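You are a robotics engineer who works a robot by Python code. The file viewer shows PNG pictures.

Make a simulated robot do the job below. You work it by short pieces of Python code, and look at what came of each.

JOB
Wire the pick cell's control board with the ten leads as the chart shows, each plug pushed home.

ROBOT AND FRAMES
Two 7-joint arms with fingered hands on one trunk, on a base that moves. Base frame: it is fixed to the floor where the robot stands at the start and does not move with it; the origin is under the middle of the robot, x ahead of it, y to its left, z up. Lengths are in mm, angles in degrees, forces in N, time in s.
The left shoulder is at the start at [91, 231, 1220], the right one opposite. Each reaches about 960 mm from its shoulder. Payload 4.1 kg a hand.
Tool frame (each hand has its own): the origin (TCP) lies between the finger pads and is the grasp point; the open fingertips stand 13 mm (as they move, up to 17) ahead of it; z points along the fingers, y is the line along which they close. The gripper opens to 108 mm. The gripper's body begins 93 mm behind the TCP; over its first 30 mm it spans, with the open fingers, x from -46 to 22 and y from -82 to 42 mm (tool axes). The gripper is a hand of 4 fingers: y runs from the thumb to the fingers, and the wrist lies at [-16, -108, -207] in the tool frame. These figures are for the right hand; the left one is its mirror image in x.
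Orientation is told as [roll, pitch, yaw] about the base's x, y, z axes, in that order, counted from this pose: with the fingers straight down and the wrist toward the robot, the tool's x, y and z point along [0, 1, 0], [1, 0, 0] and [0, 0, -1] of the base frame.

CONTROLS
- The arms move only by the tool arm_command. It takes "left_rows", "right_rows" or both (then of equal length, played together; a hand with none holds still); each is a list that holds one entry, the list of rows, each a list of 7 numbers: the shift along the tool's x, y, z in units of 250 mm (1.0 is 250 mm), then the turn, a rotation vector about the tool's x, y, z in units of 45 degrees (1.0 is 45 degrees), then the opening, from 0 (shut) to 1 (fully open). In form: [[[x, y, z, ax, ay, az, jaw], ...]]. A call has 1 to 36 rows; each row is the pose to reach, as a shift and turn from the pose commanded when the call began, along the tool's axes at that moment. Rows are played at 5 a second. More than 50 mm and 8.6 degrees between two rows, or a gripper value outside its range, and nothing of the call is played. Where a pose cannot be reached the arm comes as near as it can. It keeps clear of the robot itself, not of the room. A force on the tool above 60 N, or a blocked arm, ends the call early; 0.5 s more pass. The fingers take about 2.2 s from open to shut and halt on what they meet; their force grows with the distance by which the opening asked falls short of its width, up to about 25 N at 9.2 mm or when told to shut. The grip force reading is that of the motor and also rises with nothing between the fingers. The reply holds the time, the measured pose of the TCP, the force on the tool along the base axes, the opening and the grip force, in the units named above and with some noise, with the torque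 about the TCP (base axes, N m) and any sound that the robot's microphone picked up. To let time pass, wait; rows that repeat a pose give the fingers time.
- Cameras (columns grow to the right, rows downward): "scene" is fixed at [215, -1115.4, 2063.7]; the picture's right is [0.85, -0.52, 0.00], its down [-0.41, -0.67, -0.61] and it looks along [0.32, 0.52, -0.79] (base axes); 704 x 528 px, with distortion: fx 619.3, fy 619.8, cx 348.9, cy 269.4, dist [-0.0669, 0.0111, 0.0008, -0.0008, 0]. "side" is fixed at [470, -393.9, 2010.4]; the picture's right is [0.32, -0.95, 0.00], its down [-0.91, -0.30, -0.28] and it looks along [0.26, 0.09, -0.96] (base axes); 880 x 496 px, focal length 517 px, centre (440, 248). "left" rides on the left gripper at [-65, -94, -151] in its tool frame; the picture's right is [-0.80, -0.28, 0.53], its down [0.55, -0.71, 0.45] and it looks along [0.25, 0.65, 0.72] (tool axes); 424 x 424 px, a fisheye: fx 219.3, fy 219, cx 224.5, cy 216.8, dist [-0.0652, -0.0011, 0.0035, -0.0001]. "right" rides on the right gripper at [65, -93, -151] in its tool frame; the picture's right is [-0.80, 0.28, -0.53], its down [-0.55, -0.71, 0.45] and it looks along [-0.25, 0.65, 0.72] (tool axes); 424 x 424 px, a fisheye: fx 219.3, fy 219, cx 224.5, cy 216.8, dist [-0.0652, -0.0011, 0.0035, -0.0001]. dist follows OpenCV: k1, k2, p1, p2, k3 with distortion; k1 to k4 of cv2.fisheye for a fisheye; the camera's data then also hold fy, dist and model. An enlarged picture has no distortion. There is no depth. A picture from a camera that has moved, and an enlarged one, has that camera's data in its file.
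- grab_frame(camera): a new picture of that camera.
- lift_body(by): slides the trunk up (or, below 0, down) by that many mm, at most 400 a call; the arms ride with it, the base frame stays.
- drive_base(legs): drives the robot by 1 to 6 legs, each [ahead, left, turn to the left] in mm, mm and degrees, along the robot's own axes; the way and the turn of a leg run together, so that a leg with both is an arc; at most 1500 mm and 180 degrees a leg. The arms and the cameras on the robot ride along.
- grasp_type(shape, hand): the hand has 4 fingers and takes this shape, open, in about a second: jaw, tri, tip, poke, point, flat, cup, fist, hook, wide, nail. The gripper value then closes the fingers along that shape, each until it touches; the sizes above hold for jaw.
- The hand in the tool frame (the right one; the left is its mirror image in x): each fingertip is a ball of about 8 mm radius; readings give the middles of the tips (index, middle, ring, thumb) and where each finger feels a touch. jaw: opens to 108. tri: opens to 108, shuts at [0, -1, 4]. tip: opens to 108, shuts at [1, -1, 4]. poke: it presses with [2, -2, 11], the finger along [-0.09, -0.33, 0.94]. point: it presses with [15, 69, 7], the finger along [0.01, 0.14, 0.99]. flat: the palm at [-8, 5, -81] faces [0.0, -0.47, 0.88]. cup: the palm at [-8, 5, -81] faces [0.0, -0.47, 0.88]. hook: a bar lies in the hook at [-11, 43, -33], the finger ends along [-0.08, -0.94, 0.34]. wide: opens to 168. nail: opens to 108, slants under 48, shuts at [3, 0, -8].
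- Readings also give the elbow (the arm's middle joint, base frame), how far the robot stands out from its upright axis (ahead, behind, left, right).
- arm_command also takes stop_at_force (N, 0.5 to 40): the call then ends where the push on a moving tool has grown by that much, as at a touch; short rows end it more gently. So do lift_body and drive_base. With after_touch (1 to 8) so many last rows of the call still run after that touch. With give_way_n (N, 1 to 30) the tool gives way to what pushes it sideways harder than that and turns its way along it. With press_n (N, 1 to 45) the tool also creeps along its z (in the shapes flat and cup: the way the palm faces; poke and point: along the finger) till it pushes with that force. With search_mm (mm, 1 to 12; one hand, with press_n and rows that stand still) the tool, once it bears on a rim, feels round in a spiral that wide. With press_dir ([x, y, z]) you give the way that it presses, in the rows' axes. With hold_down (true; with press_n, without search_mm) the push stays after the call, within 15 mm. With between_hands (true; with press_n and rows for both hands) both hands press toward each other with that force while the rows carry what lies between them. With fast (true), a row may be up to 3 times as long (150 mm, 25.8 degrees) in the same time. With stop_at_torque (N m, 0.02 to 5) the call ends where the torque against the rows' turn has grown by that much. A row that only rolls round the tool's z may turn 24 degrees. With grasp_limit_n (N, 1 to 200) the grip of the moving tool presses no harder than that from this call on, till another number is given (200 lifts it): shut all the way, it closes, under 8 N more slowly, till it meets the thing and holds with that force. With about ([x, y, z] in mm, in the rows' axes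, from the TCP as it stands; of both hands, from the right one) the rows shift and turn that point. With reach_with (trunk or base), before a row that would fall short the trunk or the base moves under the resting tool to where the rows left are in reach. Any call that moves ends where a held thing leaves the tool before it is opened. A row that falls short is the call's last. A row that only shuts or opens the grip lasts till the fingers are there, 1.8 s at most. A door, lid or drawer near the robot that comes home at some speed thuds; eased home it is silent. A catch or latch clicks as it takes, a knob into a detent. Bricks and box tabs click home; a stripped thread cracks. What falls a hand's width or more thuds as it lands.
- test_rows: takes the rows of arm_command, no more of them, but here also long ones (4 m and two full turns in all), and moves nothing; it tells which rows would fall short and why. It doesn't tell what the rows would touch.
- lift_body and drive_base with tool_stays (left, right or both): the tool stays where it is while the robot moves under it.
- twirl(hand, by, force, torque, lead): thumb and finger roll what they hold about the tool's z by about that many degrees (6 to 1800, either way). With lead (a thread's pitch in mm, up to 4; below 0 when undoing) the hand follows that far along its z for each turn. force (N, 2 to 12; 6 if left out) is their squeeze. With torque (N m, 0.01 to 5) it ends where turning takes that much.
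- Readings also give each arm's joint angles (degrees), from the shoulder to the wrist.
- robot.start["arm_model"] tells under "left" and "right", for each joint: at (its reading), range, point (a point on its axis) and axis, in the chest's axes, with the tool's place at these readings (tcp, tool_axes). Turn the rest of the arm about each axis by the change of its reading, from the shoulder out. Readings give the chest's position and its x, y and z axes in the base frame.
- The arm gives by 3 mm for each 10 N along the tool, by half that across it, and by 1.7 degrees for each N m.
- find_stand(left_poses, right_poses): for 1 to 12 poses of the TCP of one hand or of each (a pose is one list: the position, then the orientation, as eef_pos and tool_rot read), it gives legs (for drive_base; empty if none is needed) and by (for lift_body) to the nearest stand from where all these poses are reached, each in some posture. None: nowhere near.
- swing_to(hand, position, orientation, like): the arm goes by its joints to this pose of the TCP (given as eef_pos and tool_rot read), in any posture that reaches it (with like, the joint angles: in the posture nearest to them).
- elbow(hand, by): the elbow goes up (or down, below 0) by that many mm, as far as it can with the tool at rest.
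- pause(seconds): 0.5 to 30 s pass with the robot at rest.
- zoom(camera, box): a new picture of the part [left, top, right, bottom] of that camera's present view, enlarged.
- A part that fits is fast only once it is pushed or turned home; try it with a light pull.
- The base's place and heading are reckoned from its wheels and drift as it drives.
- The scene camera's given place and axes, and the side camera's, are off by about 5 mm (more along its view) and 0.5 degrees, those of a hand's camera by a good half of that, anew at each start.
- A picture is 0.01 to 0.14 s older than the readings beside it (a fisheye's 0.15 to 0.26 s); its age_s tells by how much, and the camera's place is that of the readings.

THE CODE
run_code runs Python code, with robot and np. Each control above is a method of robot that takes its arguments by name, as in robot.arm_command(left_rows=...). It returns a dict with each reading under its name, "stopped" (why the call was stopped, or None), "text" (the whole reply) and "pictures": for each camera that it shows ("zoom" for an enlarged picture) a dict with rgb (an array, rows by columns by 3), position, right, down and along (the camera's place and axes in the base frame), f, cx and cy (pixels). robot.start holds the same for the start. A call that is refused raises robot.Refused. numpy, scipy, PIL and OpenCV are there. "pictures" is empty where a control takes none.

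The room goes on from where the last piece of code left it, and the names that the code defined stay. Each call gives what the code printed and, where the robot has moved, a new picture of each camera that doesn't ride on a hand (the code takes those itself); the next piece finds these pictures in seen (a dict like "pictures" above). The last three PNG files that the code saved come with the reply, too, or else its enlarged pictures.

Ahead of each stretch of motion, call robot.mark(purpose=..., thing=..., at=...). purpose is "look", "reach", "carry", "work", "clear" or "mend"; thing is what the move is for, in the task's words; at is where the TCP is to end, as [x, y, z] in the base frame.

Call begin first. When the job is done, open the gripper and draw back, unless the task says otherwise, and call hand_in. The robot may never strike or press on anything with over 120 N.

Request:
begin()

```text
The code runs in /workdir/runs/start0.
t: 0.0
left_eef_pos: [683.5, -66.2, 1205.1]
left_tool_rot: [0.1, 0.1, 0.0]
left_ft_force: [0.6, 0.5, 0.2]
left_torque: [0.01, -0.03, 0.02]
left_opening: 107.6
left_finger_force: 0.0
left_shape: jaw
left_fingertips: [[-8.2, 61.6, 4.5], [10.0, 61.9, 3.7], [27.6, 61.5, -0.1], [6.9, -61.0, 1.5]]
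left_joint angles: [106.5, 31.2, -66.8, 69.7, -107.4, 87.5, -119.5]
left_elbow: [452.3, 257.9, 1352.9]
right_eef_pos: [379.6, -414.2, 1150.8]
right_tool_rot: [0.1, 0.1, 0.0]
right_ft_force: [0.8, 0.7, 0.6]
right_torque: [0.01, 0.0, 0.0]
right_opening: 107.3
right_finger_force: 0.1
right_shape: jaw
right_fingertips: [[9.2, 60.8, 4.7], [-9.7, 62.6, 4.1], [-27.9, 61.6, -0.4], [-6.3, -60.7, 2.0]]
right_joint angles: [-13.2, 86.2, 51.2, 125.9, -88.9, 91.1, -149.9]
right_elbow: [58.9, -622.7, 1192.1]
trunk travel left (down, up): [-700.0, 240.0]
robot x, y, heading: [3.1, 0.0, 0.1]
stands out: [764.0, 289.0, 328.0, 695.0]
chest position: [4.1, -1.6, 1193.2]
chest axes: [[1.0, 0.0, -0.0034], [0.0, 1.0, 0.0021], [0.0034, -0.0021, 1.0]]
at 0 s; pictures: scene, side
```

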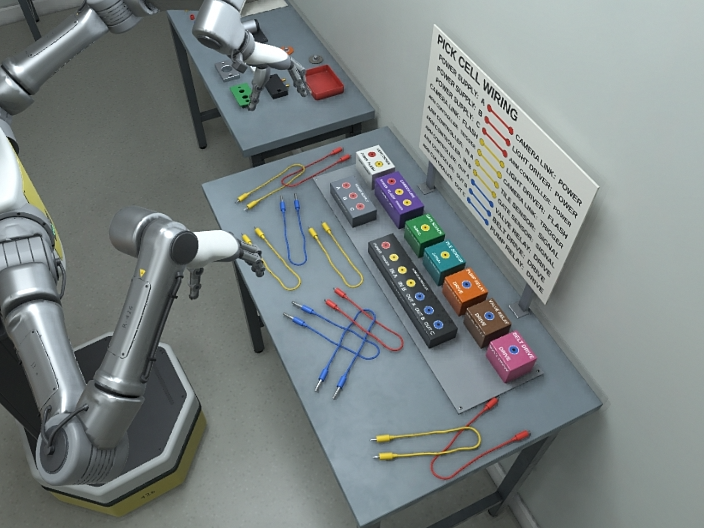

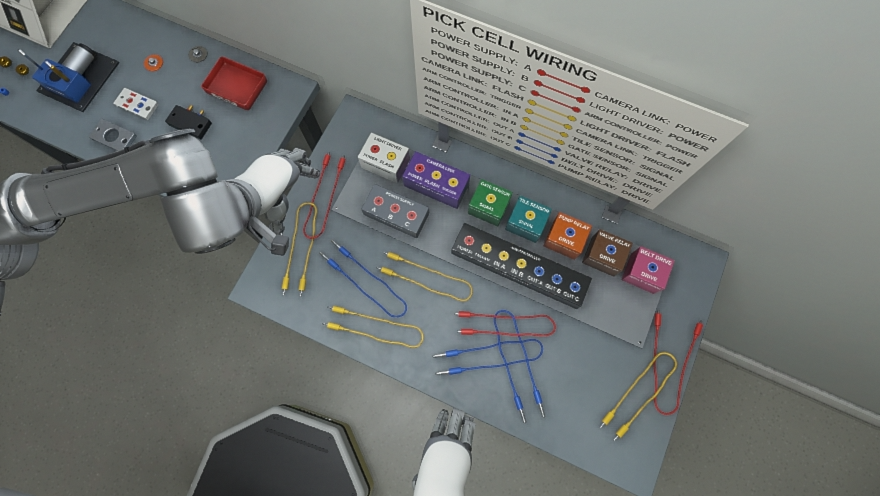

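```python
import numpy as np, cv2, json
from PIL import Image
print(robot.start.keys())
for k,v in robot.start.items():
    if k!='pictures' and k!='text': print(k, v)
for c,p in robot.start['pictures'].items():
    print(c,{k:(v if k!='rgb' else v.shape) for k,v in p.items()})
z=robot.zoom(camera='side',box=[400,0,760,220]); 
Image.fromarray(z['pictures']['zoom']['rgb']).save('a.png')
print({k:(v if k!='rgb' else v.shape) for k,v in z['pictures']['zoom'].items()})
z=robot.zoom(camera='scene',box=[400,10,620,320]); 
Image.fromarray(z['pictures']['zoom']['rgb']).save('b.png')
print({k:(v if k!='rgb' else v.shape) for k,v in z['pictures']['zoom'].items()})
z=robot.zoom(camera='side',box=[340,120,700,330]); 
Image.fromarray(z['pictures']['zoom']['rgb']).save('c.png')
```

```text
dict_keys(['stopped', 'text', 't', 'left_eef_pos', 'left_tool_rot', 'left_ft_force', 'left_torque', 'left_opening', 'left_finger_force', 'left_shape', 'left_fingertips', 'left_joint angles', 'left_elbow', 'right_eef_pos', 'right_tool_rot', 'right_ft_force', 'right_torque', 'right_opening', 'right_finger_force', 'right_shape', 'right_fingertips', 'right_joint angles', 'right_elbow', 'trunk travel left (down, up)', 'robot x, y, heading', 'stands out', 'chest position', 'chest axes', 'pictures', 'arm_model'])
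stopped None
t 0.0
left_eef_pos [683.5, -66.2, 1205.1]
left_tool_rot [0.1, 0.1, 0.0]
left_ft_force [0.6, 0.5, 0.2]
left_torque [0.01, -0.03, 0.02]
left_opening 107.6
left_finger_force 0.0
left_shape jaw
left_fingertips [[-8.2, 61.6, 4.5], [10.0, 61.9, 3.7], [27.6, 61.5, -0.1], [6.9, -61.0, 1.5]]
left_joint angles [106.5, 31.2, -66.8, 69.7, -107.4, 87.5, -119.5]
left_elbow [452.3, 257.9, 1352.9]
right_eef_pos [379.6, -414.2, 1150.8]
right_tool_rot [0.1, 0.1, 0.0]
right_ft_force [0.8, 0.7, 0.6]
right_torque [0.01, 0.0, 0.0]
right_opening 107.3
right_finger_force 0.1
right_shape jaw
right_fingertips [[9.2, 60.8, 4.7], [-9.7, 62.6, 4.1], [-27.9, 61.6, -0.4], [-6.3, -60.7, 2.0]]
right_joint angles [-13.2, 86.2, 51.2, 125.9, -88.9, 91.1, -149.9]
right_elbow [58.9, -622.7, 1192.1]
trunk travel left (down, up) [-700.0, 240.0]
robot x, y, heading [3.1, 0.0, 0.1]
stands out [764.0, 289.0, 328.0, 695.0]
chest position [4.1, -1.6, 1193.2]
chest axes [[1.0, 0.0, -0.0034], [0.0, 1.0, 0.0021], [0.0034, -0.0021, 1.0]]
arm_model {'left': {'at': [106.49, 31.19, -66.85, 69.74, -107.37, 87.52, -119.45], 'range': [[-66.0, 170.0], [-23.0, 147.0], [-147.0, 147.0], [2.0, 144.0], [-164.0, 164.0], [-115.0, 115.0], [-172.0, 172.0]], 'point': [[66.0, 168.1, 0.2], [86.8, 233.5, 26.8], [193.5, 250.8, 65.5], [445.8, 260.2, 161.0], [516.2, 183.6, 197.3], [564.6, -43.7, 222.8], [598.0, -43.8, 179.1]], 'axis': [[0.001, -0.956, -0.2935], [-0.2869, -0.2815, 0.9157], [-0.9293, -0.1505, -0.3374], [0.3553, -0.1138, -0.9278], [-0.4168, 0.8691, -0.2662], [0.6924, 0.4933, 0.5265], [-0.6064, 0.0025, 0.7952]], 'slides': [False, False, False, False, False, False, False], 'tcp': [674.0, -60.6, 16.5], 'tool_axes': [[0.0, 1.0, -0.0031], [1.0, 0.0, 0.0057], [0.0057, -0.0031, -1.0]]}, 'right': {'at': [-13.24, 86.2, 51.2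, 125.88, -88.88, 91.14, -149.9], 'range': [[-66.0, 170.0], [-23.0, 147.0], [-147.0, 147.0], [2.0, 144.0], [-164.0, 164.0], [-115.0, 115.0], [-172.0, 172.0]], 'point': [[66.0, -163.2, 0.9], [61.0, -236.6, 1.6], [51.6, -350.9, -4.8], [54.1, -620.7, 0.1], [137.7, -594.8, 67.1], [263.3, -425.4, 168.1], [296.6, -425.5, 124.3]], 'axis': [[-0.001, -0.9547, 0.2975], [-0.9741, 0.0682, 0.2154], [-0.0819, -0.9951, -0.0553], [-0.6271, 0.0083, 0.7789], [0.6756, 0.5035, 0.5386], [-0.3998, 0.864, -0.3061], [0.6059, -0.0014, -0.7955]], 'slides': [False, False, False, False, False, False, False], 'tcp': [372.6, -409.7, -38.4], 'tool_axes': [[-0.001, 1.0, -0.0026], [1.0, 0.001, 0.0051], [0.0051, -0.0026, -1.0]]}}
scene {'position': array([  215. , -1115.4,  2063.7]), 'right': array([ 0.8518, -0.5239,  0.    ]), 'down': array([-0.4148, -0.6744, -0.6109]), 'along': array([ 0.3201,  0.5204, -0.7917]), 'f': 619.3, 'cx': 348.9, 'cy': 269.4, 'fy': 619.8, 'dist': array([-0.0669,  0.0111,  0.0008, -0.0008,  0.    ]), 'model': 'radial', 'age_s': 0.044, 'rgb': (528, 704, 3)}
right {'position': array([ 287.2, -348. , 1302.3]), 'right': array([ 0.2862, -0.7982,  0.5302]), 'down': array([-0.7052, -0.55  , -0.4473]), 'along': array([ 0.6485, -0.2459, -0.7203]), 'f': 219.3, 'cx': 224.5, 'cy': 216.8, 'fy': 219.0, 'dist': array([-0.0652, -0.0011,  0.0035, -0.0001]), 'model': 'fisheye', 'age_s': 0.172, 'rgb': (424, 424, 3)}
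left {'position': array([ 588.3, -131.3, 1354.9]), 'right': array([-0.2845, -0.7979, -0.5313]), 'down': array([-0.7071,  0.549 , -0.4458]), 'along': array([ 0.6475,  0.2488, -0.7203]), 'f': 219.3, 'cx': 224.5, 'cy': 216.8, 'fy': 219.0, 'dist': array([-0.0652, -0.0011,  0.0035, -0.0001]), 'model': 'fisheye', 'age_s': 0.191, 'rgb': (424, 424, 3)}
side {'position': array([ 470. , -393.9, 2010.4]), 'right': array([ 0.3166, -0.9486,  0.    ]), 'down': array([-0.9119, -0.3044, -0.2755]), 'along': array([ 0.2613,  0.0872, -0.9613]), 'f': 516.8, 'cx': 440.0, 'cy': 248.0, 'age_s': 0.031, 'rgb': (496, 880, 3)}
{'position': array([ 470. , -393.9, 2010.4]), 'right': array([ 0.3166, -0.9486,  0.    ]), 'down': array([-0.9119, -0.3044, -0.2755]), 'along': array([ 0.2613,  0.0872, -0.9613]), 'f': 1165.1, 'cx': 124.4, 'cy': 559.1, 'age_s': 0.031, 'rgb': (496, 880, 3)}
{'position': array([  215. , -1115.4,  2063.7]), 'right': array([ 0.8518, -0.5239,  0.    ]), 'down': array([-0.4148, -0.6744, -0.6109]), 'along': array([ 0.3201,  0.5204, -0.7917]), 'f': 1023.9, 'cx': 79.5, 'cy': 440.1, 'age_s': 0.044, 'rgb': (525, 704, 3)}
at 0 s; pictures: a.png, b.png, c.png
```

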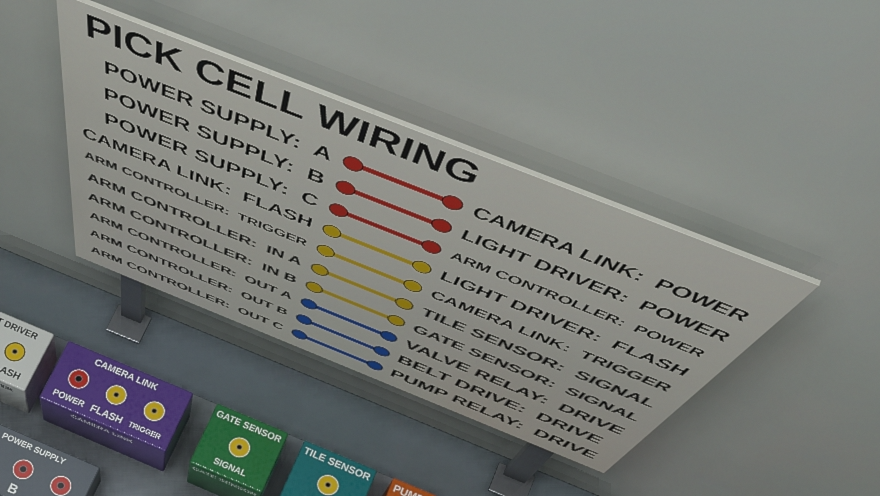

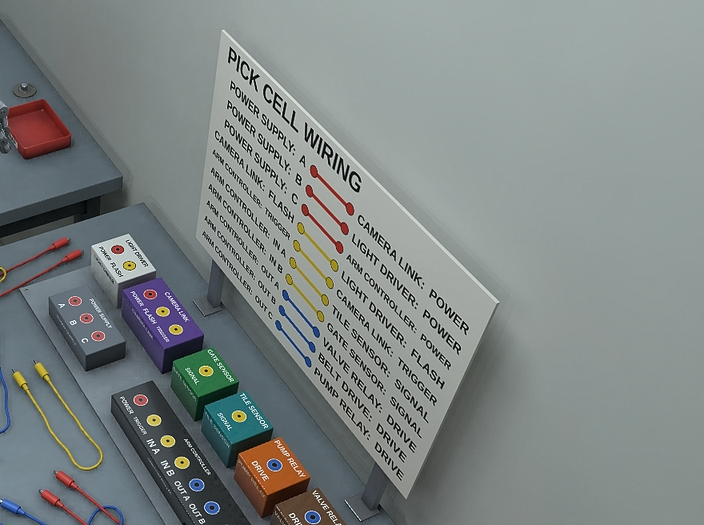

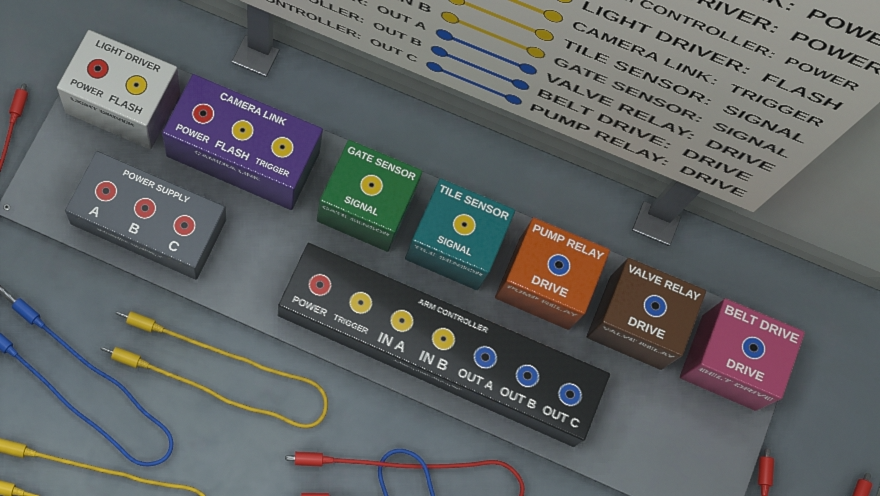

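```python
def Z(cam,box,name=None):
    p=robot.zoom(camera=cam,box=box)['pictures']['zoom']
    if name: Image.fromarray(p['rgb']).save(name)
    return p
p=Z('side',[400,0,760,220])
src=np.float32([[55,-5],[820,283],[603,472],[76,256]])
H=cv2.getPerspectiveTransform(src,np.float32([[0,0],[1000,0],[1000,600],[0,600]]))
Image.fromarray(cv2.warpPerspective(p['rgb'],H,(1000,600))).save('a.png')
Z('side',[250,140,490,360],'b.png')
Z('side',[420,290,720,460],'c.png')
```

```text
at 0 s; pictures: a.png, b.png, c.png
```

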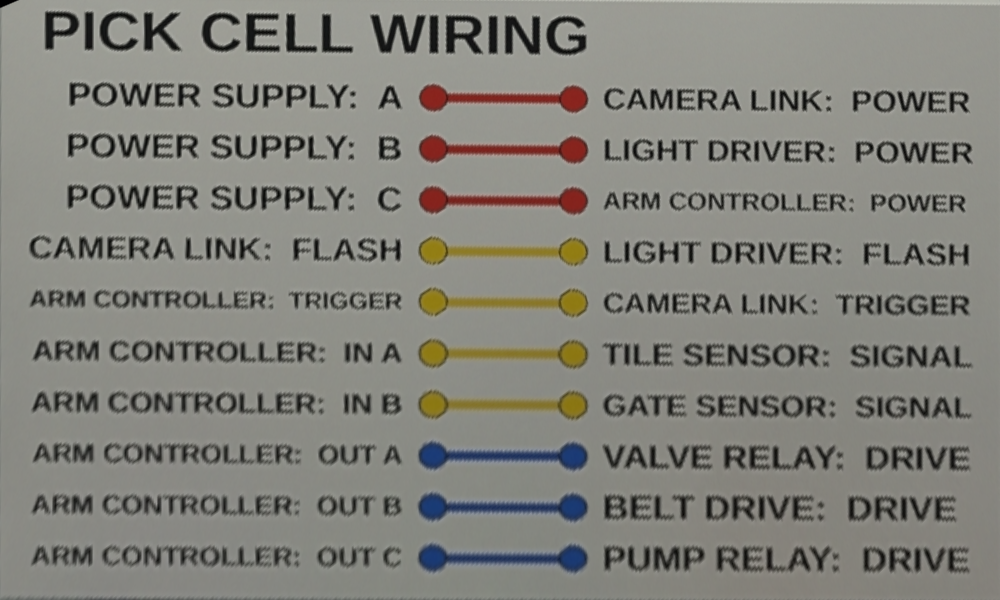

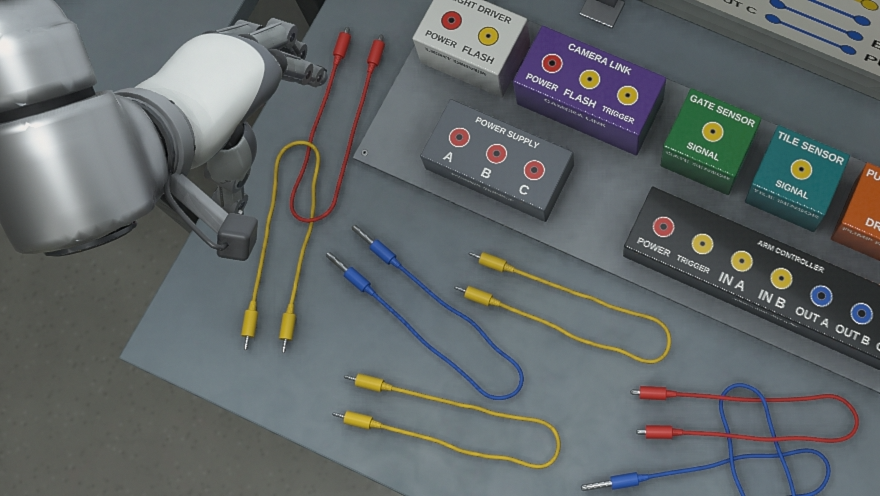

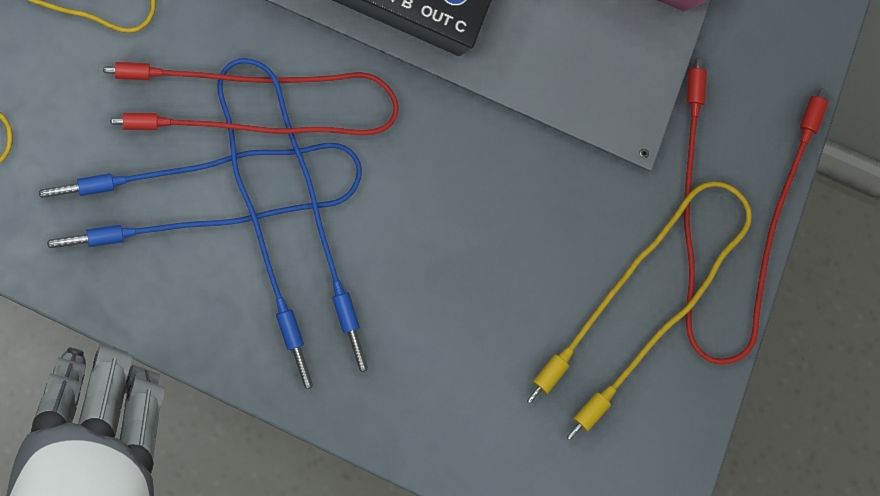

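```python
Z('side',[425,300,535,385],'a.png')
Z('side',[450,215,600,310],'b.png')
Z('scene',[270,280,390,410],'c.png')
```

```text
at 0 s; pictures: a.png, b.png, c.png
```

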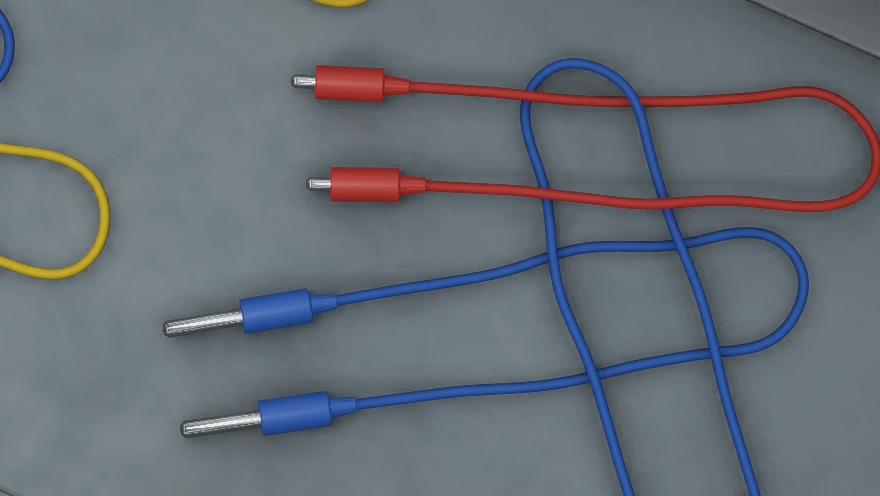

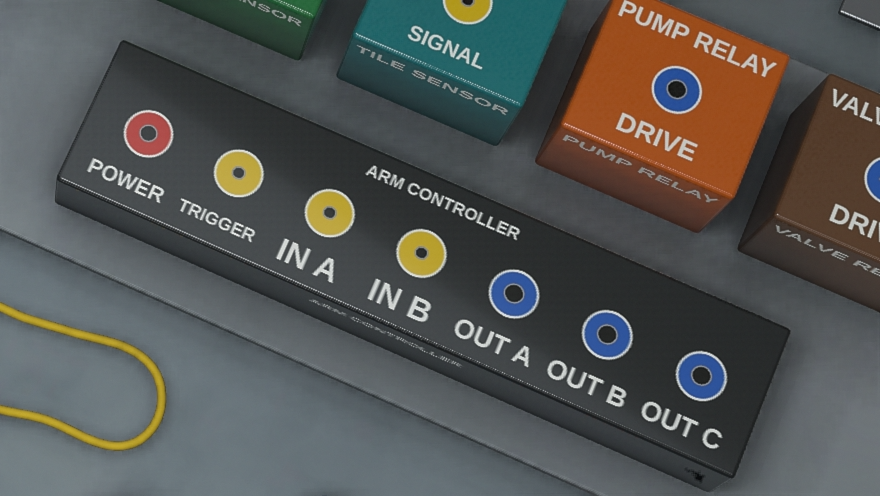

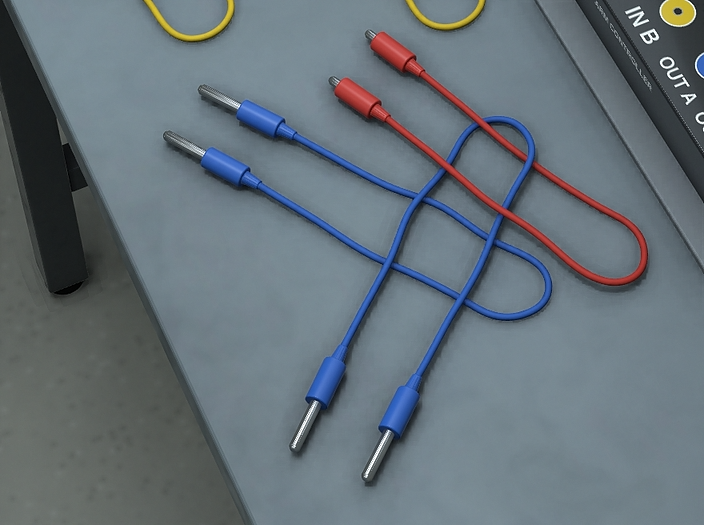

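```python
lib = r'''
import numpy as np, cv2
from PIL import Image, ImageDraw
from scipy.spatial.transform import Rotation as Rot
from scipy.optimize import least_squares
def camR(p): return np.array([p['right'],p['down'],p['along']],float)
def proj(p,X):
    X=np.atleast_2d(np.asarray(X,float)); c=(X-p['position'])@camR(p).T
    fx=p['f']; fy=p.get('fy',fx); m=p.get('model')
    if m=='fisheye':
        r=np.hypot(c[:,0],c[:,1]); th=np.arctan2(r,c[:,2]); k=p['dist']
        td=th*(1+k[0]*th**2+k[1]*th**4+k[2]*th**6+k[3]*th**8)
        x=c[:,0]/r*td; y=c[:,1]/r*td
    else:
        x=c[:,0]/c[:,2]; y=c[:,1]/c[:,2]
        if m=='radial':
            k1,k2,p1,p2,k3=p['dist']; r2=x*x+y*y; d=1+k1*r2+k2*r2**2+k3*r2**3
            x,y=x*d+2*p1*x*y+p2*(r2+2*x*x), y*d+p1*(r2+2*y*y)+2*p2*x*y
    return np.stack([fx*x+p['cx'],fy*y+p['cy']],1)
def ray(p,uv):
    uv=np.atleast_2d(np.asarray(uv,float)); fx=p['f']; fy=p.get('fy',fx); m=p.get('model')
    K=np.array([[fx,0,p['cx']],[0,fy,p['cy']],[0,0,1.]])
    if m=='fisheye':
        x=(uv[:,0]-p['cx'])/fx; y=(uv[:,1]-p['cy'])/fy; td=np.hypot(x,y); th=td.copy(); k=p['dist']
        for i in range(20): th=td/(1+k[0]*th**2+k[1]*th**4+k[2]*th**6+k[3]*th**8)
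        c=np.stack([x/td*np.sin(th),y/td*np.sin(th),np.cos(th)],1)
    elif m=='radial':
        n=cv2.undistortPoints(uv[:,None,:],K,np.array(p['dist'],float))[:,0]; c=np.c_[n,np.ones(len(n))]
    else:
        c=np.c_[(uv[:,0]-p['cx'])/fx,(uv[:,1]-p['cy'])/fy,np.ones(len(uv))]
    d=c@camR(p); return d/np.linalg.norm(d,axis=1)[:,None]
def onz(p,uv,z):
    d=ray(p,uv); t=(z-p['position'][2])/d[:,2]; return p['position']+d*t[:,None]
def tri(obs):
    A=np.zeros((3,3)); b=np.zeros(3); L=[]
    for p,uv in obs:
        d=ray(p,uv)[0]; M=np.eye(3)-np.outer(d,d); A+=M; b+=M@p['position']; L.append((M,p['position']))
    X=np.linalg.solve(A,b); return X,[float(np.linalg.norm(M@(X-o))) for M,o in L]
'''
open('/workdir/lib.py','w').write(lib); exec(lib)
np.set_printoptions(precision=1,suppress=True,linewidth=150)
S0=robot.start['pictures']
side_uv={'LD_P':(375.5,149),'LD_F':(391,155.5),'CL_P':(419.5,167.5),'CL_F':(436,175),'CL_T':(453,182),'GATE':(491,198),'TILE':(530,215),'PUMP':(570,232),'VALVE':(611,250),'BELT':(653,268),
'PS_A':(379,200.5),'PS_B':(395,208),'PS_C':(412,215),'AC_P':(469,240.5),'AC_T':(486.5,248),'IN_A':(504,255.5),'IN_B':(521.5,263),'OUT_A':(539,271),'OUT_B':(557,279),'OUT_C':(575,287)}
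scene_uv={'LD_P':(372,154),'LD_F':(379,164),'CL_P':(391,182),'CL_F':(399,191),'CL_T':(407,202),'GATE':(424,227),'TILE':(444,255),'PUMP':(466,284),'VALVE':(489,316),'BELT':(514,350),
'PS_A':(346,185),'PS_B':(353,196),'PS_C':(360,206),'AC_P':(385.5,246),'AC_T':(394,258),'IN_A':(402,270),'IN_B':(411,283),'OUT_A':(420,296),'OUT_B':(429,311),'OUT_C':(438,325)}
zs={}
for cam,uvs in (('side',side_uv),('scene',scene_uv)):
    tiles=[]
    for k,(u,v) in uvs.items():
        w,h=(73,41) if cam=='side' else (58,44)
        p=Z(cam,[u-w,v-h,u+w,v+h]); zs[cam,k]=p
        d=ray(S0[cam],(u,v))[0]; c=proj(p,S0[cam]['position']+d*1000)[0]
        x,y=int(c[0]),int(c[1]); tiles.append(p['rgb'][y-50:y+50,x-50:x+50])
    im=np.vstack([np.hstack(tiles[i*5:i*5+5]) for i in range(4)])
    Image.fromarray(im).resize((1000,800),Image.LANCZOS).save(cam+'.png')
    print(cam,p['f'])
```

```text
side 3114.9
scene 3673.3
at 0 s; pictures: side.png, scene.png
```

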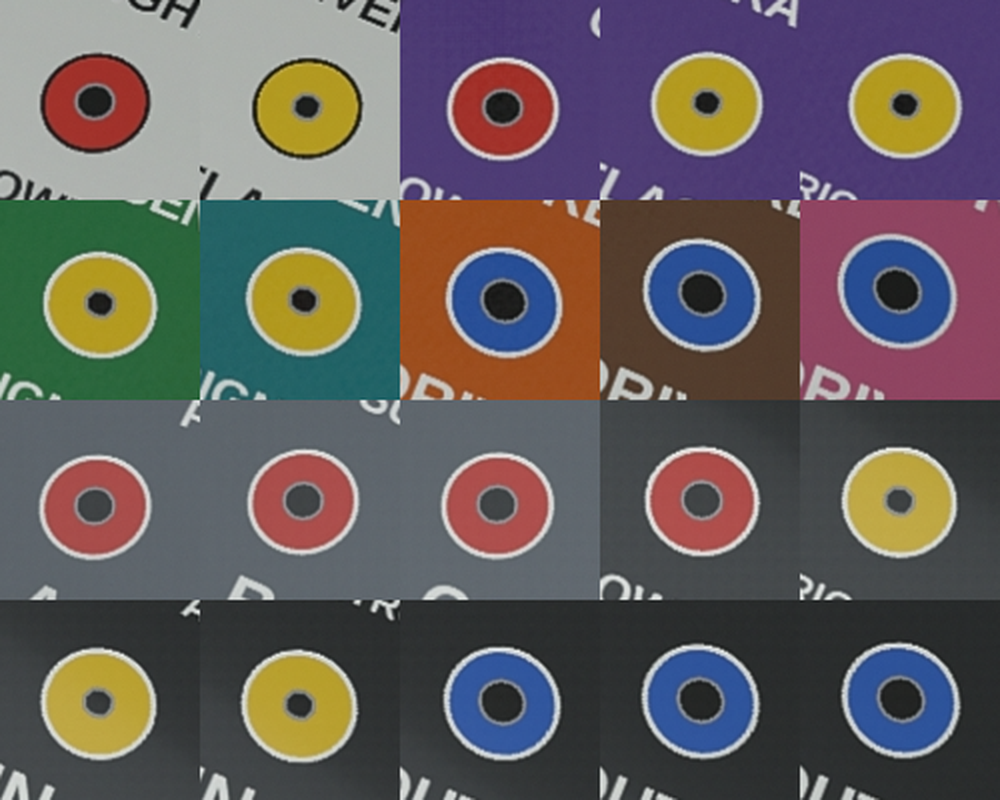

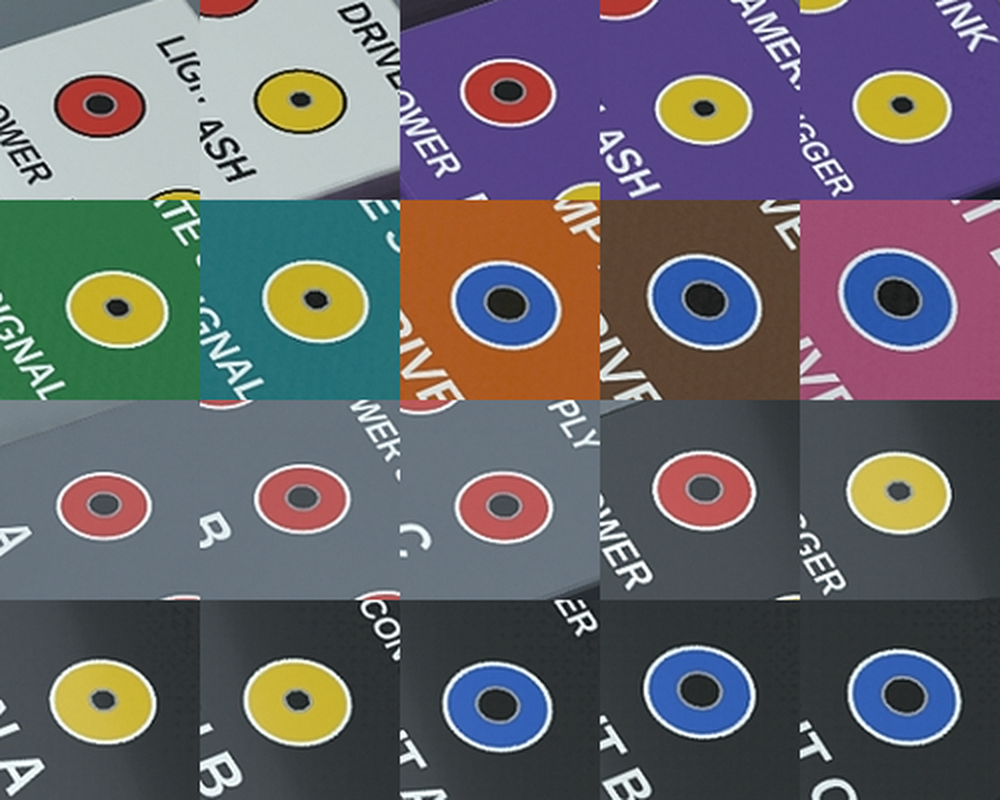

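```python
def ringcenter(p,c,r=45,tol=35):
    x,y=int(round(c[0])),int(round(c[1])); im=p['rgb'][y-r:y+r,x-r:x+r].astype(float)
    # ring colour = sample at radius ~ 15 px
    a=np.linspace(0,2*np.pi,24,endpoint=False)
    s=np.array([im[int(r+13*np.sin(t)),int(r+16*np.cos(t))] for t in a]); col=np.median(s,0)
    m=(np.linalg.norm(im-col,axis=2)<tol).astype(np.uint8)
    n,lab=cv2.connectedComponents(m,connectivity=4)
    ls=[lab[int(r+13*np.sin(t)),int(r+16*np.cos(t))] for t in a]; ls=[l for l in ls if l>0]; l=np.bincount(ls).argmax()
    cs,_=cv2.findContours((lab==l).astype(np.uint8),cv2.RETR_EXTERNAL,cv2.CHAIN_APPROX_NONE)
    e=cv2.fitEllipse(max(cs,key=len))
    return np.array([e[0][0]+x-r,e[0][1]+y-r]),e[1]
sock={}; sobs={}
for k in side_uv:
    obs=[];sz=[]
    for cam,uvs in (('side',side_uv),('scene',scene_uv)):
        p=zs[cam,k]; d=ray(S0[cam],uvs[k])[0]; c=proj(p,S0[cam]['position']+d*1000)[0]
        c,e=ringcenter(p,c); c,e=ringcenter(p,c); obs.append((p,c+0.5)); sz.append(e)
    X,err=tri(obs); sock[k]=X; sobs[k]=obs
    dd=(X-obs[0][0]['position'])@obs[0][0]['along']
    print(k,X,np.round(err,1),np.round(sz,1).tolist(), round(max(sz[0])*dd/obs[0][0]['f'],1))
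```

```text
LD_P [928.3 -83.  946.1] [5.5 5.5] [[44.0, 48.9], [26.4, 40.2]] 18.4
LD_F [ 923.9 -123.9  945.7] [5.4 5.4] [[43.7, 48.4], [25.9, 39.3]] 18.1
CL_P [ 916.7 -193.8  944.4] [5.5 5.5] [[44.0, 48.3], [27.7, 41.2]] 18.0
CL_F [ 912.4 -234.6  943.8] [5.5 5.5] [[43.9, 47.9], [29.2, 41.8]] 17.7
CL_T [ 908.1 -275.7  943.4] [5.4 5.4] [[44.4, 48.4], [30.2, 42.7]] 17.9
GATE [ 898.7 -366.5  942. ] [5.4 5.4] [[45.1, 49.0], [32.2, 44.4]] 17.9
TILE [ 888.9 -459.4  940.9] [5.4 5.4] [[45.8, 49.8], [34.8, 46.0]] 18.1
PUMP [ 879.  -552.5  940. ] [5.4 5.4] [[46.7, 51.4], [37.0, 48.5]] 18.5
VALVE [ 869.  -645.7  939.1] [5.4 5.4] [[47.3, 52.5], [39.4, 50.6]] 18.7
BELT [ 859.  -739.   938.4] [5.4 5.4] [[47.7, 54.0], [42.0, 53.4]] 19.1
PS_A [ 820.1 -128.5  924.4] [5.7 5.7] [[45.3, 48.8], [28.6, 40.6]] 18.2
PS_B [ 815.9 -169.3  923.7] [5.6 5.6] [[45.4, 48.8], [29.5, 41.4]] 18.1
PS_C [ 811.5 -210.4  923.4] [5.6 5.6] [[46.0, 49.1], [30.6, 42.1]] 18.1
AC_P [ 796.6 -349.1  921.9] [5.6 5.6] [[47.5, 49.6], [34.1, 44.5]] 18.1
AC_T [ 792.4 -390.3  921.3] [5.5 5.5] [[47.5, 50.1], [34.9, 45.8]] 18.2
IN_A [ 787.9 -431.4  921. ] [5.5 5.5] [[47.5, 50.4], [36.2, 46.4]] 18.2
IN_B [ 783.6 -472.5  920.4] [5.5 5.5] [[47.5, 50.6], [37.1, 47.0]] 18.2
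OUT_A [ 779.1 -513.7  920. ] [5.6 5.6] [[48.3, 51.6], [38.2, 48.0]] 18.5
OUT_B [ 774.8 -554.9  919.6] [5.5 5.5] [[48.6, 52.0], [39.7, 48.6]] 18.6
OUT_C [ 770.3 -596.1  919.3] [5.5 5.5] [[48.6, 52.5], [40.7, 49.9]] 18.7
at 0 s; pictures: none, as the robot has not moved
```

```python
Z('scene',[185,0,325,115],'a.png')
Z('scene',[170,215,290,310],'b.png')
l=robot.grab_frame(camera='left')['pictures']['left']; r=robot.grab_frame(camera='right')['pictures']['right']
Image.fromarray(np.hstack([l['rgb'],r['rgb']])).resize((1696,848),Image.LANCZOS).save('c.png')
```

```text
at 0 s; pictures: a.png, b.png, c.png
```

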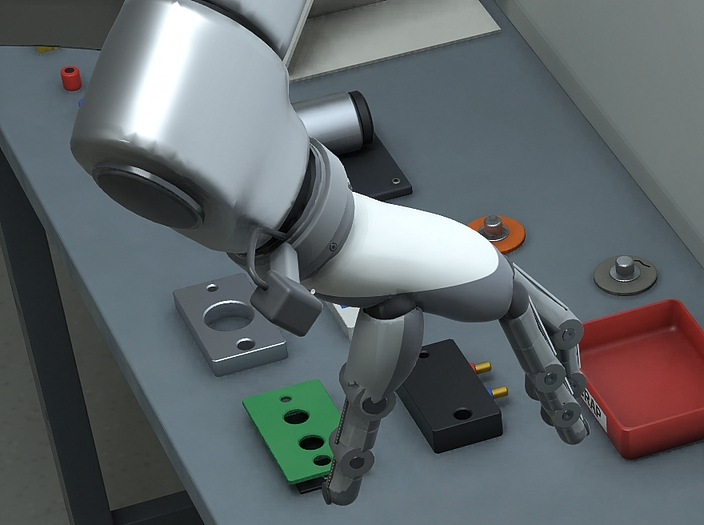

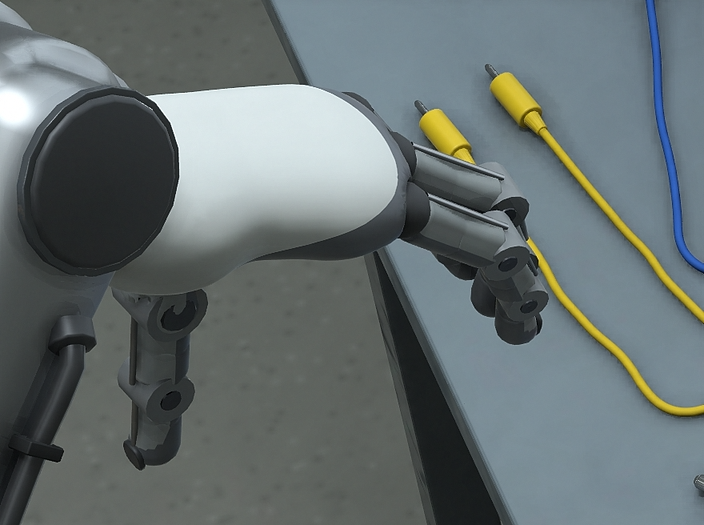

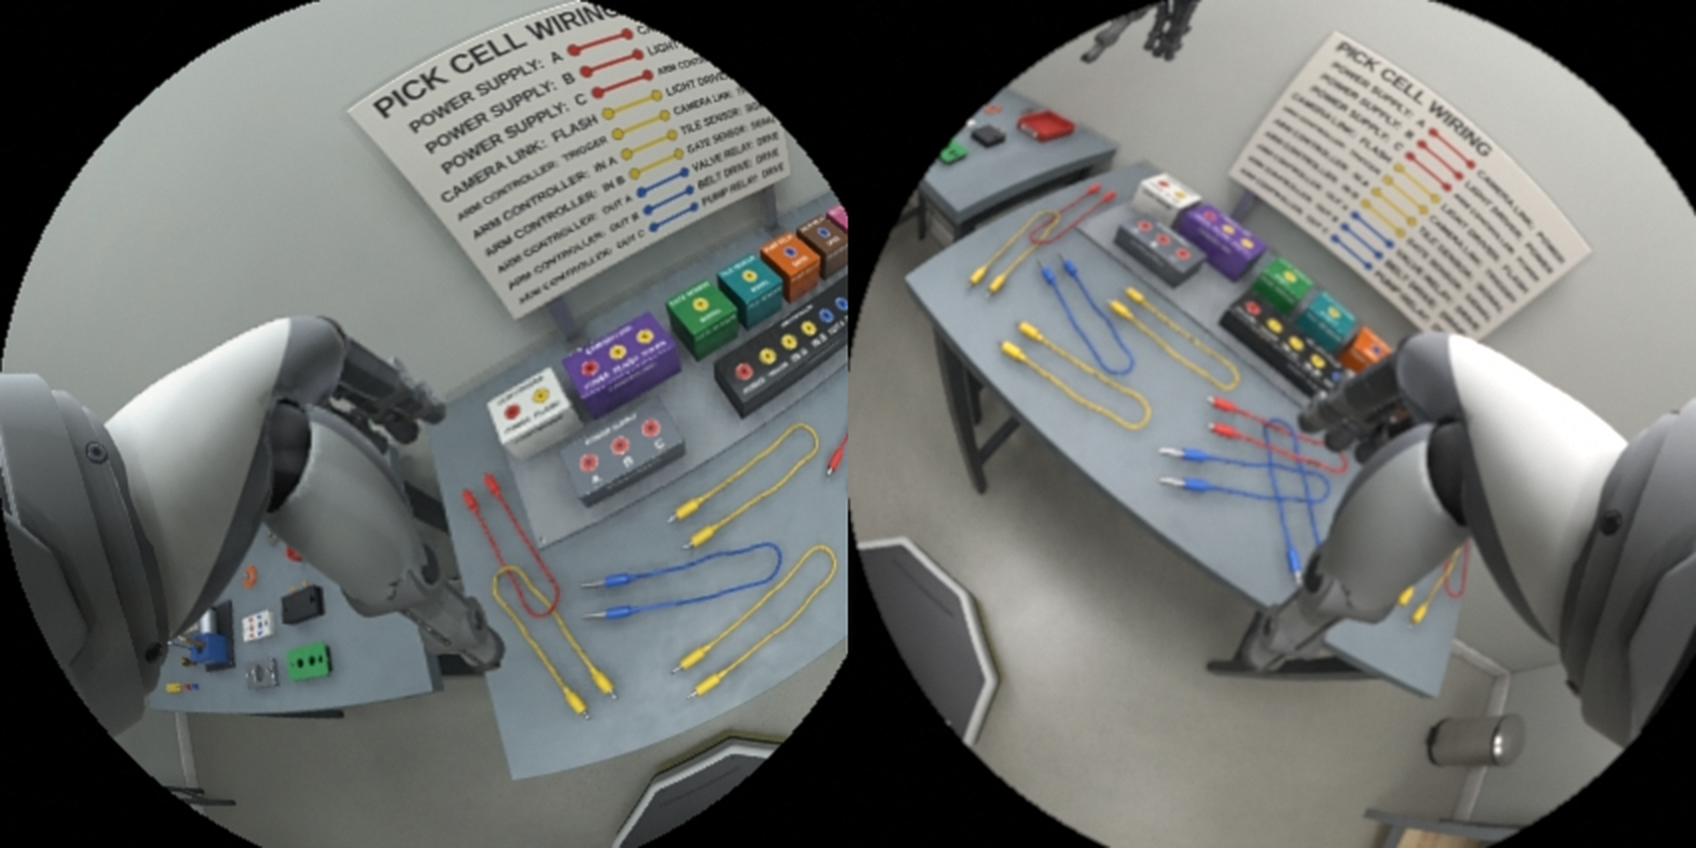

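```python
pl=Z('left',[235,150,375,270],'a.png'); pr=Z('right',[125,80,285,220],'b.png')
for p in (pl,pr): print({k:(v if k!='rgb' else v.shape) for k,v in p.items()})
print({k:(v if k!='rgb' else v.shape) for k,v in l.items()})
z=robot.zoom(camera='left',box=[290,140,424,220]); print(z.keys()); print(z['text'])
```

```text
{'position': array([ 588.3, -131.3, 1354.9]), 'right': array([-0.3, -0.8, -0.5]), 'down': array([-0.7,  0.5, -0.4]), 'along': array([ 0.6,  0.2, -0.7]), 'f': 493.2, 'cx': -23.8, 'cy': 233.7, 'age_s': 0.191, 'rgb': (424, 424, 3)}
{'position': array([ 287.2, -348. , 1302.3]), 'right': array([ 0.3, -0.8,  0.5]), 'down': array([-0.7, -0.6, -0.4]), 'along': array([ 0.6, -0.2, -0.7]), 'f': 443.5, 'cx': 271.3, 'cy': 395.2, 'age_s': 0.172, 'rgb': (424, 424, 3)}
{'position': array([ 588.3, -131.3, 1354.9]), 'right': array([-0.3, -0.8, -0.5]), 'down': array([-0.7,  0.5, -0.4]), 'along': array([ 0.6,  0.2, -0.7]), 'f': 219.3, 'cx': 224.5, 'cy': 216.8, 'fy': 219.0, 'dist': array([-0.1, -0. ,  0. , -0. ]), 'model': 'fisheye', 'age_s': 0.191, 'rgb': (424, 424, 3)}
dict_keys(['stopped', 'text', '1.48 times; it has an f, cx and cy of its own', 'pictures'])
1.48 times; it has an f, cx and cy of its own
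at 0 s; pictures: a.png, b.png
```

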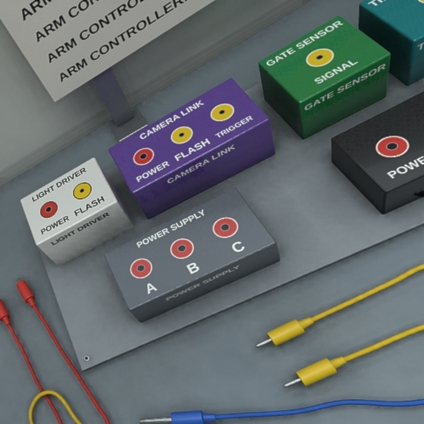

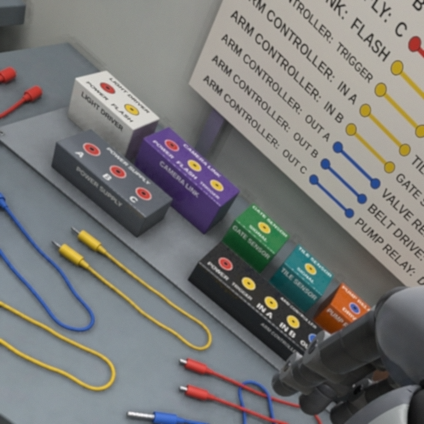

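```python
lib2 = r'''
COL={k:('r' if k in('LD_P','CL_P','PS_A','PS_B','PS_C','AC_P') else 'b' if k in('PUMP','VALVE','BELT','OUT_A','OUT_B','OUT_C') else 'y') for k in side_uv}
BACK=['LD_P','LD_F','CL_P','CL_F','CL_T','GATE','TILE','PUMP','VALVE','BELT']
SIZE={'side':(880,496),'scene':(704,528),'left':(424,424),'right':(424,424)}
if 'CAL' not in globals(): CAL={c:np.zeros(6) for c in SIZE}
def corr(p,cam,cal=None):
    c=(CAL if cal is None else cal)[cam]; q=dict(p); R=camR(p)
    u,s,vt=np.linalg.svd(R); R=u@vt
    R2=Rot.from_rotvec(np.radians(c[3:])).as_matrix().T@R
    q['position']=np.array(p['position'])+c[:3]@R; q['right'],q['down'],q['along']=R2; q['cam']=cam; q['raw']={k:v for k,v in p.items() if k!='rgb'}
    return q
def G(cam): return corr(robot.grab_frame(camera=cam)['pictures'][cam],cam)
def ZX(full,X,mag=6,name=None):
    cam=full['cam']; u,v=proj(full,X)[0]; W,H=SIZE[cam]; w,h=W/mag/2,H/mag/2
    u=np.clip(u,w,W-w); v=np.clip(v,h,H-h)
    p=corr(robot.zoom(camera=cam,box=[float(u-w),float(v-h),float(u+w),float(v+h)])['pictures']['zoom'],cam)
    if name: Image.fromarray(p['rgb']).save(name)
    return p
def rect(p,C,half,res,ex=(0,-1,0),ey=(-1,0,0)):
    # plan view; picture right = ex, picture down = ey
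    hx,hy=(half,half) if np.isscalar(half) else half
    gx=np.arange(-hx,hx+1e-6,res); gy=np.arange(-hy,hy+1e-6,res); A,B=np.meshgrid(gx,gy)
    X=np.asarray(C,float)+A.reshape(-1,1)*np.array(ex)+B.reshape(-1,1)*np.array(ey)
    uv=(proj(p,X)-0.5).astype(np.float32).reshape(A.shape+(2,))
    return cv2.remap(p['rgb'],uv[...,0],uv[...,1],cv2.INTER_LINEAR),X.reshape(A.shape+(3,))
def cmask(im,c):
    h=cv2.cvtColor(im,cv2.COLOR_RGB2HSV).astype(int); H,S,V=h[...,0],h[...,1],h[...,2]
    if c=='r': return ((H<7)|(H>172))&(S>95)&(V>45)
    if c=='y': return (H>18)&(H<34)&(S>95)&(V>55)
    if c=='b': return (H>102)&(H<118)&(S>125)&(V>45)
def findring(p,k,half=30):
    res=0.2; im,X=rect(p,sock[k],half,res); m=cmask(im,COL[k]).astype(np.uint8)
    m=cv2.morphologyEx(m,cv2.MORPH_OPEN,np.ones((3,3),np.uint8))
    cs,hi=cv2.findContours(m,cv2.RETR_CCOMP,cv2.CHAIN_APPROX_NONE); best=None
    for i,c in enumerate(cs):
        if hi[0][i][3]>=0 or len(c)<100: continue
        c=c[:,0].astype(float); A=np.c_[2*c,np.ones(len(c))]; s=np.linalg.lstsq(A,(c**2).sum(1),rcond=None)[0]
        r=np.sqrt(s[2]+s[0]**2+s[1]**2); e=np.std(np.linalg.norm(c-s[:2],axis=1))*res; r*=res
        d=np.linalg.norm(s[:2]*res-half)
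        if 7.8<r<10 and e<0.33 and (best is None or d<best[0]): best=(d,s[:2],r,e)
    if best is None: return None
    P=sock[k]+(best[1][0]*res-half)*np.array([0,-1,0])+(best[1][1]*res-half)*np.array([-1,0,0])
    return P,best[2],best[3]
if 'OBS' not in globals(): OBS=[]; SHOT=[0]
def observe(cam,keys=None,half=30,verbose=False,mag=5):
    full=G(cam); SHOT[0]+=1; n=0; W,H=SIZE[cam]; out={}
    for k in (keys or sock):
        u,v=proj(full,sock[k])[0]
        if not(8<u<W-8 and 8<v<H-8): continue
        d=sock[k]-full['position']; dist=np.linalg.norm(d)
        if cam in('left','right') and (d@full['along']/dist<0.55 or -d[2]/dist<0.3): continue
        try: p=ZX(full,sock[k],mag if dist>350 else 3.5)
        except robot.Refused: continue
        f=findring(p,k,half)
        if f is None: continue
        dc=camR(p)@(f[0]-p['position']); dc/=np.linalg.norm(dc)
        OBS.append(dict(cam=cam,k=k,raw=p['raw'],dc=dc,shot=SHOT[0],epoch=EPOCH[0])); out[k]=f[0]-sock[k]
        if verbose: print(cam,k,f[0]-sock[k],round(f[1],2),round(f[2],2))
    return out
if 'EPOCH' not in globals(): EPOCH=[0]
'''
open('/workdir/lib2.py','w').write(lib2); exec(lib2)
for c in ('side','scene','left','right'):
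    o=observe(c,verbose=c in('left','right')); print(c,len(o))
```

```text
side 20
scene 20
left LD_P [-3.   6.7  0. ] 9.54 0.06
left LD_F [-2.6  7.8  0. ] 9.71 0.07
left CL_P [-1.3  9.2  0. ] 8.82 0.06
left CL_F [-0.8 10.1  0. ] 8.88 0.06
left CL_T [-0.6 10.9  0. ] 8.91 0.06
left GATE [ 0.7 12.2  0. ] 8.95 0.08
left TILE [ 1.3 13.5  0. ] 8.44 0.14
left PS_A [1.2 6.8 0. ] 8.73 0.06
left PS_B [1.5 7.6 0. ] 8.71 0.06
left PS_C [2.  8.4 0. ] 8.76 0.06
left AC_P [ 3.2 10.8  0. ] 8.8 0.08
left AC_T [ 3.5 11.4  0. ] 9.02 0.11
left IN_A [ 3.8 11.9  0. ] 9.05 0.12
left IN_B [ 4.3 12.2  0. ] 9.07 0.13
left 14
right TILE [-22.3   5.6   0. ] 8.54 0.28
right PS_C [-22.3  -5.3   0. ] 8.43 0.27
right AC_P [-18.9   0.9   0. ] 8.73 0.08
right AC_T [-17.9   2.5   0. ] 9.02 0.12
right IN_A [-17.1   3.7   0. ] 9.04 0.13
right IN_B [-16.1   4.8   0. ] 9.07 0.13
right 6
at 0 s; pictures: 134_zoom.png, 135_zoom.png, 136_zoom.png
```

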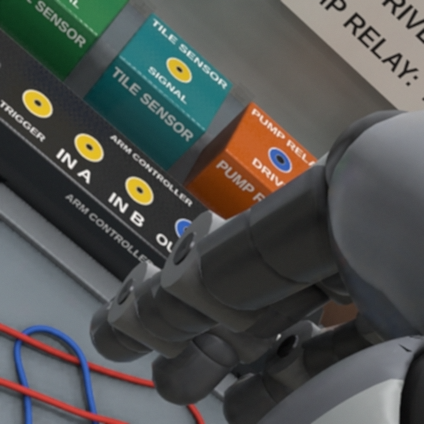

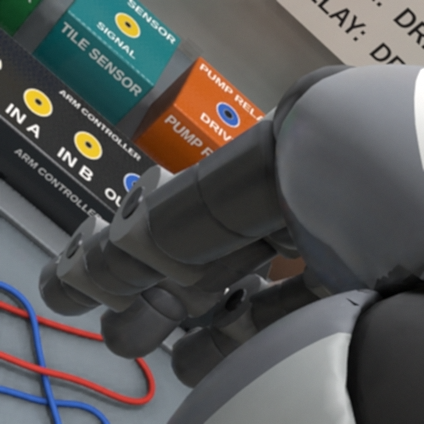

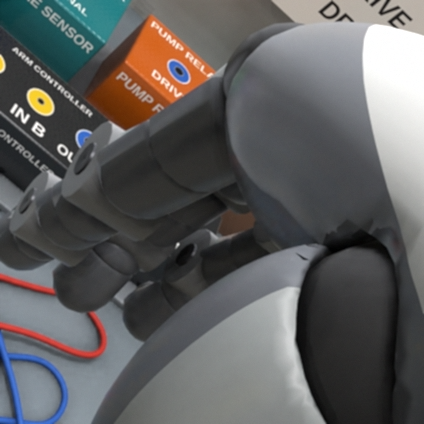

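```python
lib3 = r'''
KEYS=list(side_uv); CAMS=['side','scene','left','right']
def bundle(verbose=True):
    shots=sorted({o['shot'] for o in OBS if o['cam'] in('left','right')}); si={s:i for i,s in enumerate(shots)}
    N=len(OBS); ci=np.array([CAMS.index(o['cam']) for o in OBS]); ki=np.array([KEYS.index(o['k']) for o in OBS])
    P0=np.array([o['raw']['position'] for o in OBS]); R0=[]
    for o in OBS:
        u,s,vt=np.linalg.svd(camR(o['raw'])); R0.append(u@vt)
    R0=np.array(R0); DC=np.array([o['dc'] for o in OBS]); sh=np.array([si.get(o['shot'],-1) for o in OBS])
    old=np.array([o['epoch']<EPOCH[0] and o['cam'] in('left','right') for o in OBS])
    isb=np.array([k in BACK for k in KEYS])
    def unpack(x):
        cal=x[:24].reshape(4,6); xy=x[24:64].reshape(20,2); z=np.where(isb,x[64],x[65]); ep=x[66:69]; st=np.vstack([x[69:].reshape(-1,6),np.zeros(6)])
        return cal,np.c_[xy,z],ep,st
    def res(x,full=False):
        cal,S,ep,st=unpack(x); c=cal[ci]+st[sh]
        X=S[ki].copy()
        if old.any():
            X[old]=(X[old]-[800,-400,0])@Rot.from_euler('z',ep[2],degrees=True).as_matrix().T+[800+ep[0],-400+ep[1],0]
        loc=np.einsum('nij,nj->ni',R0,X-P0)-c[:,:3]
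        loc=Rot.from_rotvec(np.radians(c[:,3:])).inv().apply(loc)
        e=np.cross(loc,DC)
        if full: return e
        pri=(cal/np.array([[4,4,8,.4,.4,.4]]*2+[[2.5,2.5,4,.25,.25,.25]]*2)).ravel()
        return np.r_[e.ravel()/0.25,pri,ep/[20,20,2],(st[:-1]/[.3,.3,.3,.06,.06,.06]).ravel()]
    x0=np.r_[np.concatenate([CAL[c] for c in CAMS]),np.array([sock[k][:2] for k in KEYS]).ravel(),sock['GATE'][2],sock['IN_A'][2],0,0,0,np.zeros(6*len(shots))]
    r=least_squares(res,x0,loss='soft_l1',f_scale=3.0)
    cal,S,ep,st=unpack(r.x)
    for i,c in enumerate(CAMS): CAL[c]=cal[i].copy()
    for i,k in enumerate(KEYS): sock[k]=S[i].copy()
    e=np.linalg.norm(res(r.x,True),axis=1); cov=np.linalg.inv(r.jac.T@r.jac); sd=np.sqrt(np.diag(cov))
    if verbose:
        for i,c in enumerate(CAMS): print(c,np.round(cal[i],2).tolist(),'rms',round(float(np.sqrt(np.mean(e[ci==i]**2))),2),'max',round(float(e[ci==i].max()),2),'n',int((ci==i).sum()))
        print('ep',ep,'AC_P',sock['AC_P'],'BELT',sock['BELT'],'LD_P',sock['LD_P'],'sd',sd[24+26:24+28],sd[64:66]); print('shots max',np.round(np.abs(st).max(0),2).tolist())
    return e
'''
open('/workdir/lib3.py','w').write(lib3); exec(lib3)
e=bundle()
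for k in KEYS: print(k,sock[k])
Image.fromarray(np.zeros((8,8,3),np.uint8)).save('a.png')
```

```text
side [-1.01, 0.14, 0.89, -0.01, -0.11, -0.09] rms 0.05 max 0.1 n 20
scene [2.82, -0.38, -1.08, -0.2, 0.33, -0.24] rms 0.04 max 0.07 n 20
left [1.08, 1.22, 0.85, 0.06, 0.06, 0.13] rms 0.07 max 0.16 n 14
right [0.51, -0.83, -2.29, 0.12, -0.05, 0.22] rms 0.1 max 0.12 n 6
ep [-0.  0.  0.] AC_P [ 806.8 -346.8  902.8] BELT [ 869.5 -742.4  923.1] LD_P [942.2 -74.1 923.1] sd [3.3 2.1] [3.9 3.8]
shots max [0.02, 0.02, 0.01, 0.01, 0.0, 0.01]
LD_P [942.2 -74.1 923.1]
LD_F [ 937.6 -116.   923.1]
CL_P [ 929.9 -187.8  923.1]
CL_F [ 925.3 -229.6  923.1]
CL_T [ 920.7 -271.5  923.1]
GATE [ 910.7 -364.1  923.1]
TILE [ 900.3 -458.7  923.1]
PUMP [ 890.1 -553.3  923.1]
VALVE [ 879.8 -647.9  923.1]
BELT [ 869.5 -742.4  923.1]
PS_A [ 831.3 -121.7  902.8]
PS_B [ 826.7 -163.5  902.8]
PS_C [ 822.2 -205.4  902.8]
AC_P [ 806.8 -346.8  902.8]
AC_T [ 802.3 -388.6  902.8]
IN_A [ 797.8 -430.6  902.8]
IN_B [ 793.2 -472.4  902.8]
OUT_A [ 788.7 -514.2  902.8]
OUT_B [ 784.1 -555.9  902.8]
OUT_C [ 779.6 -597.8  902.8]
at 0 s; pictures: a.png
```

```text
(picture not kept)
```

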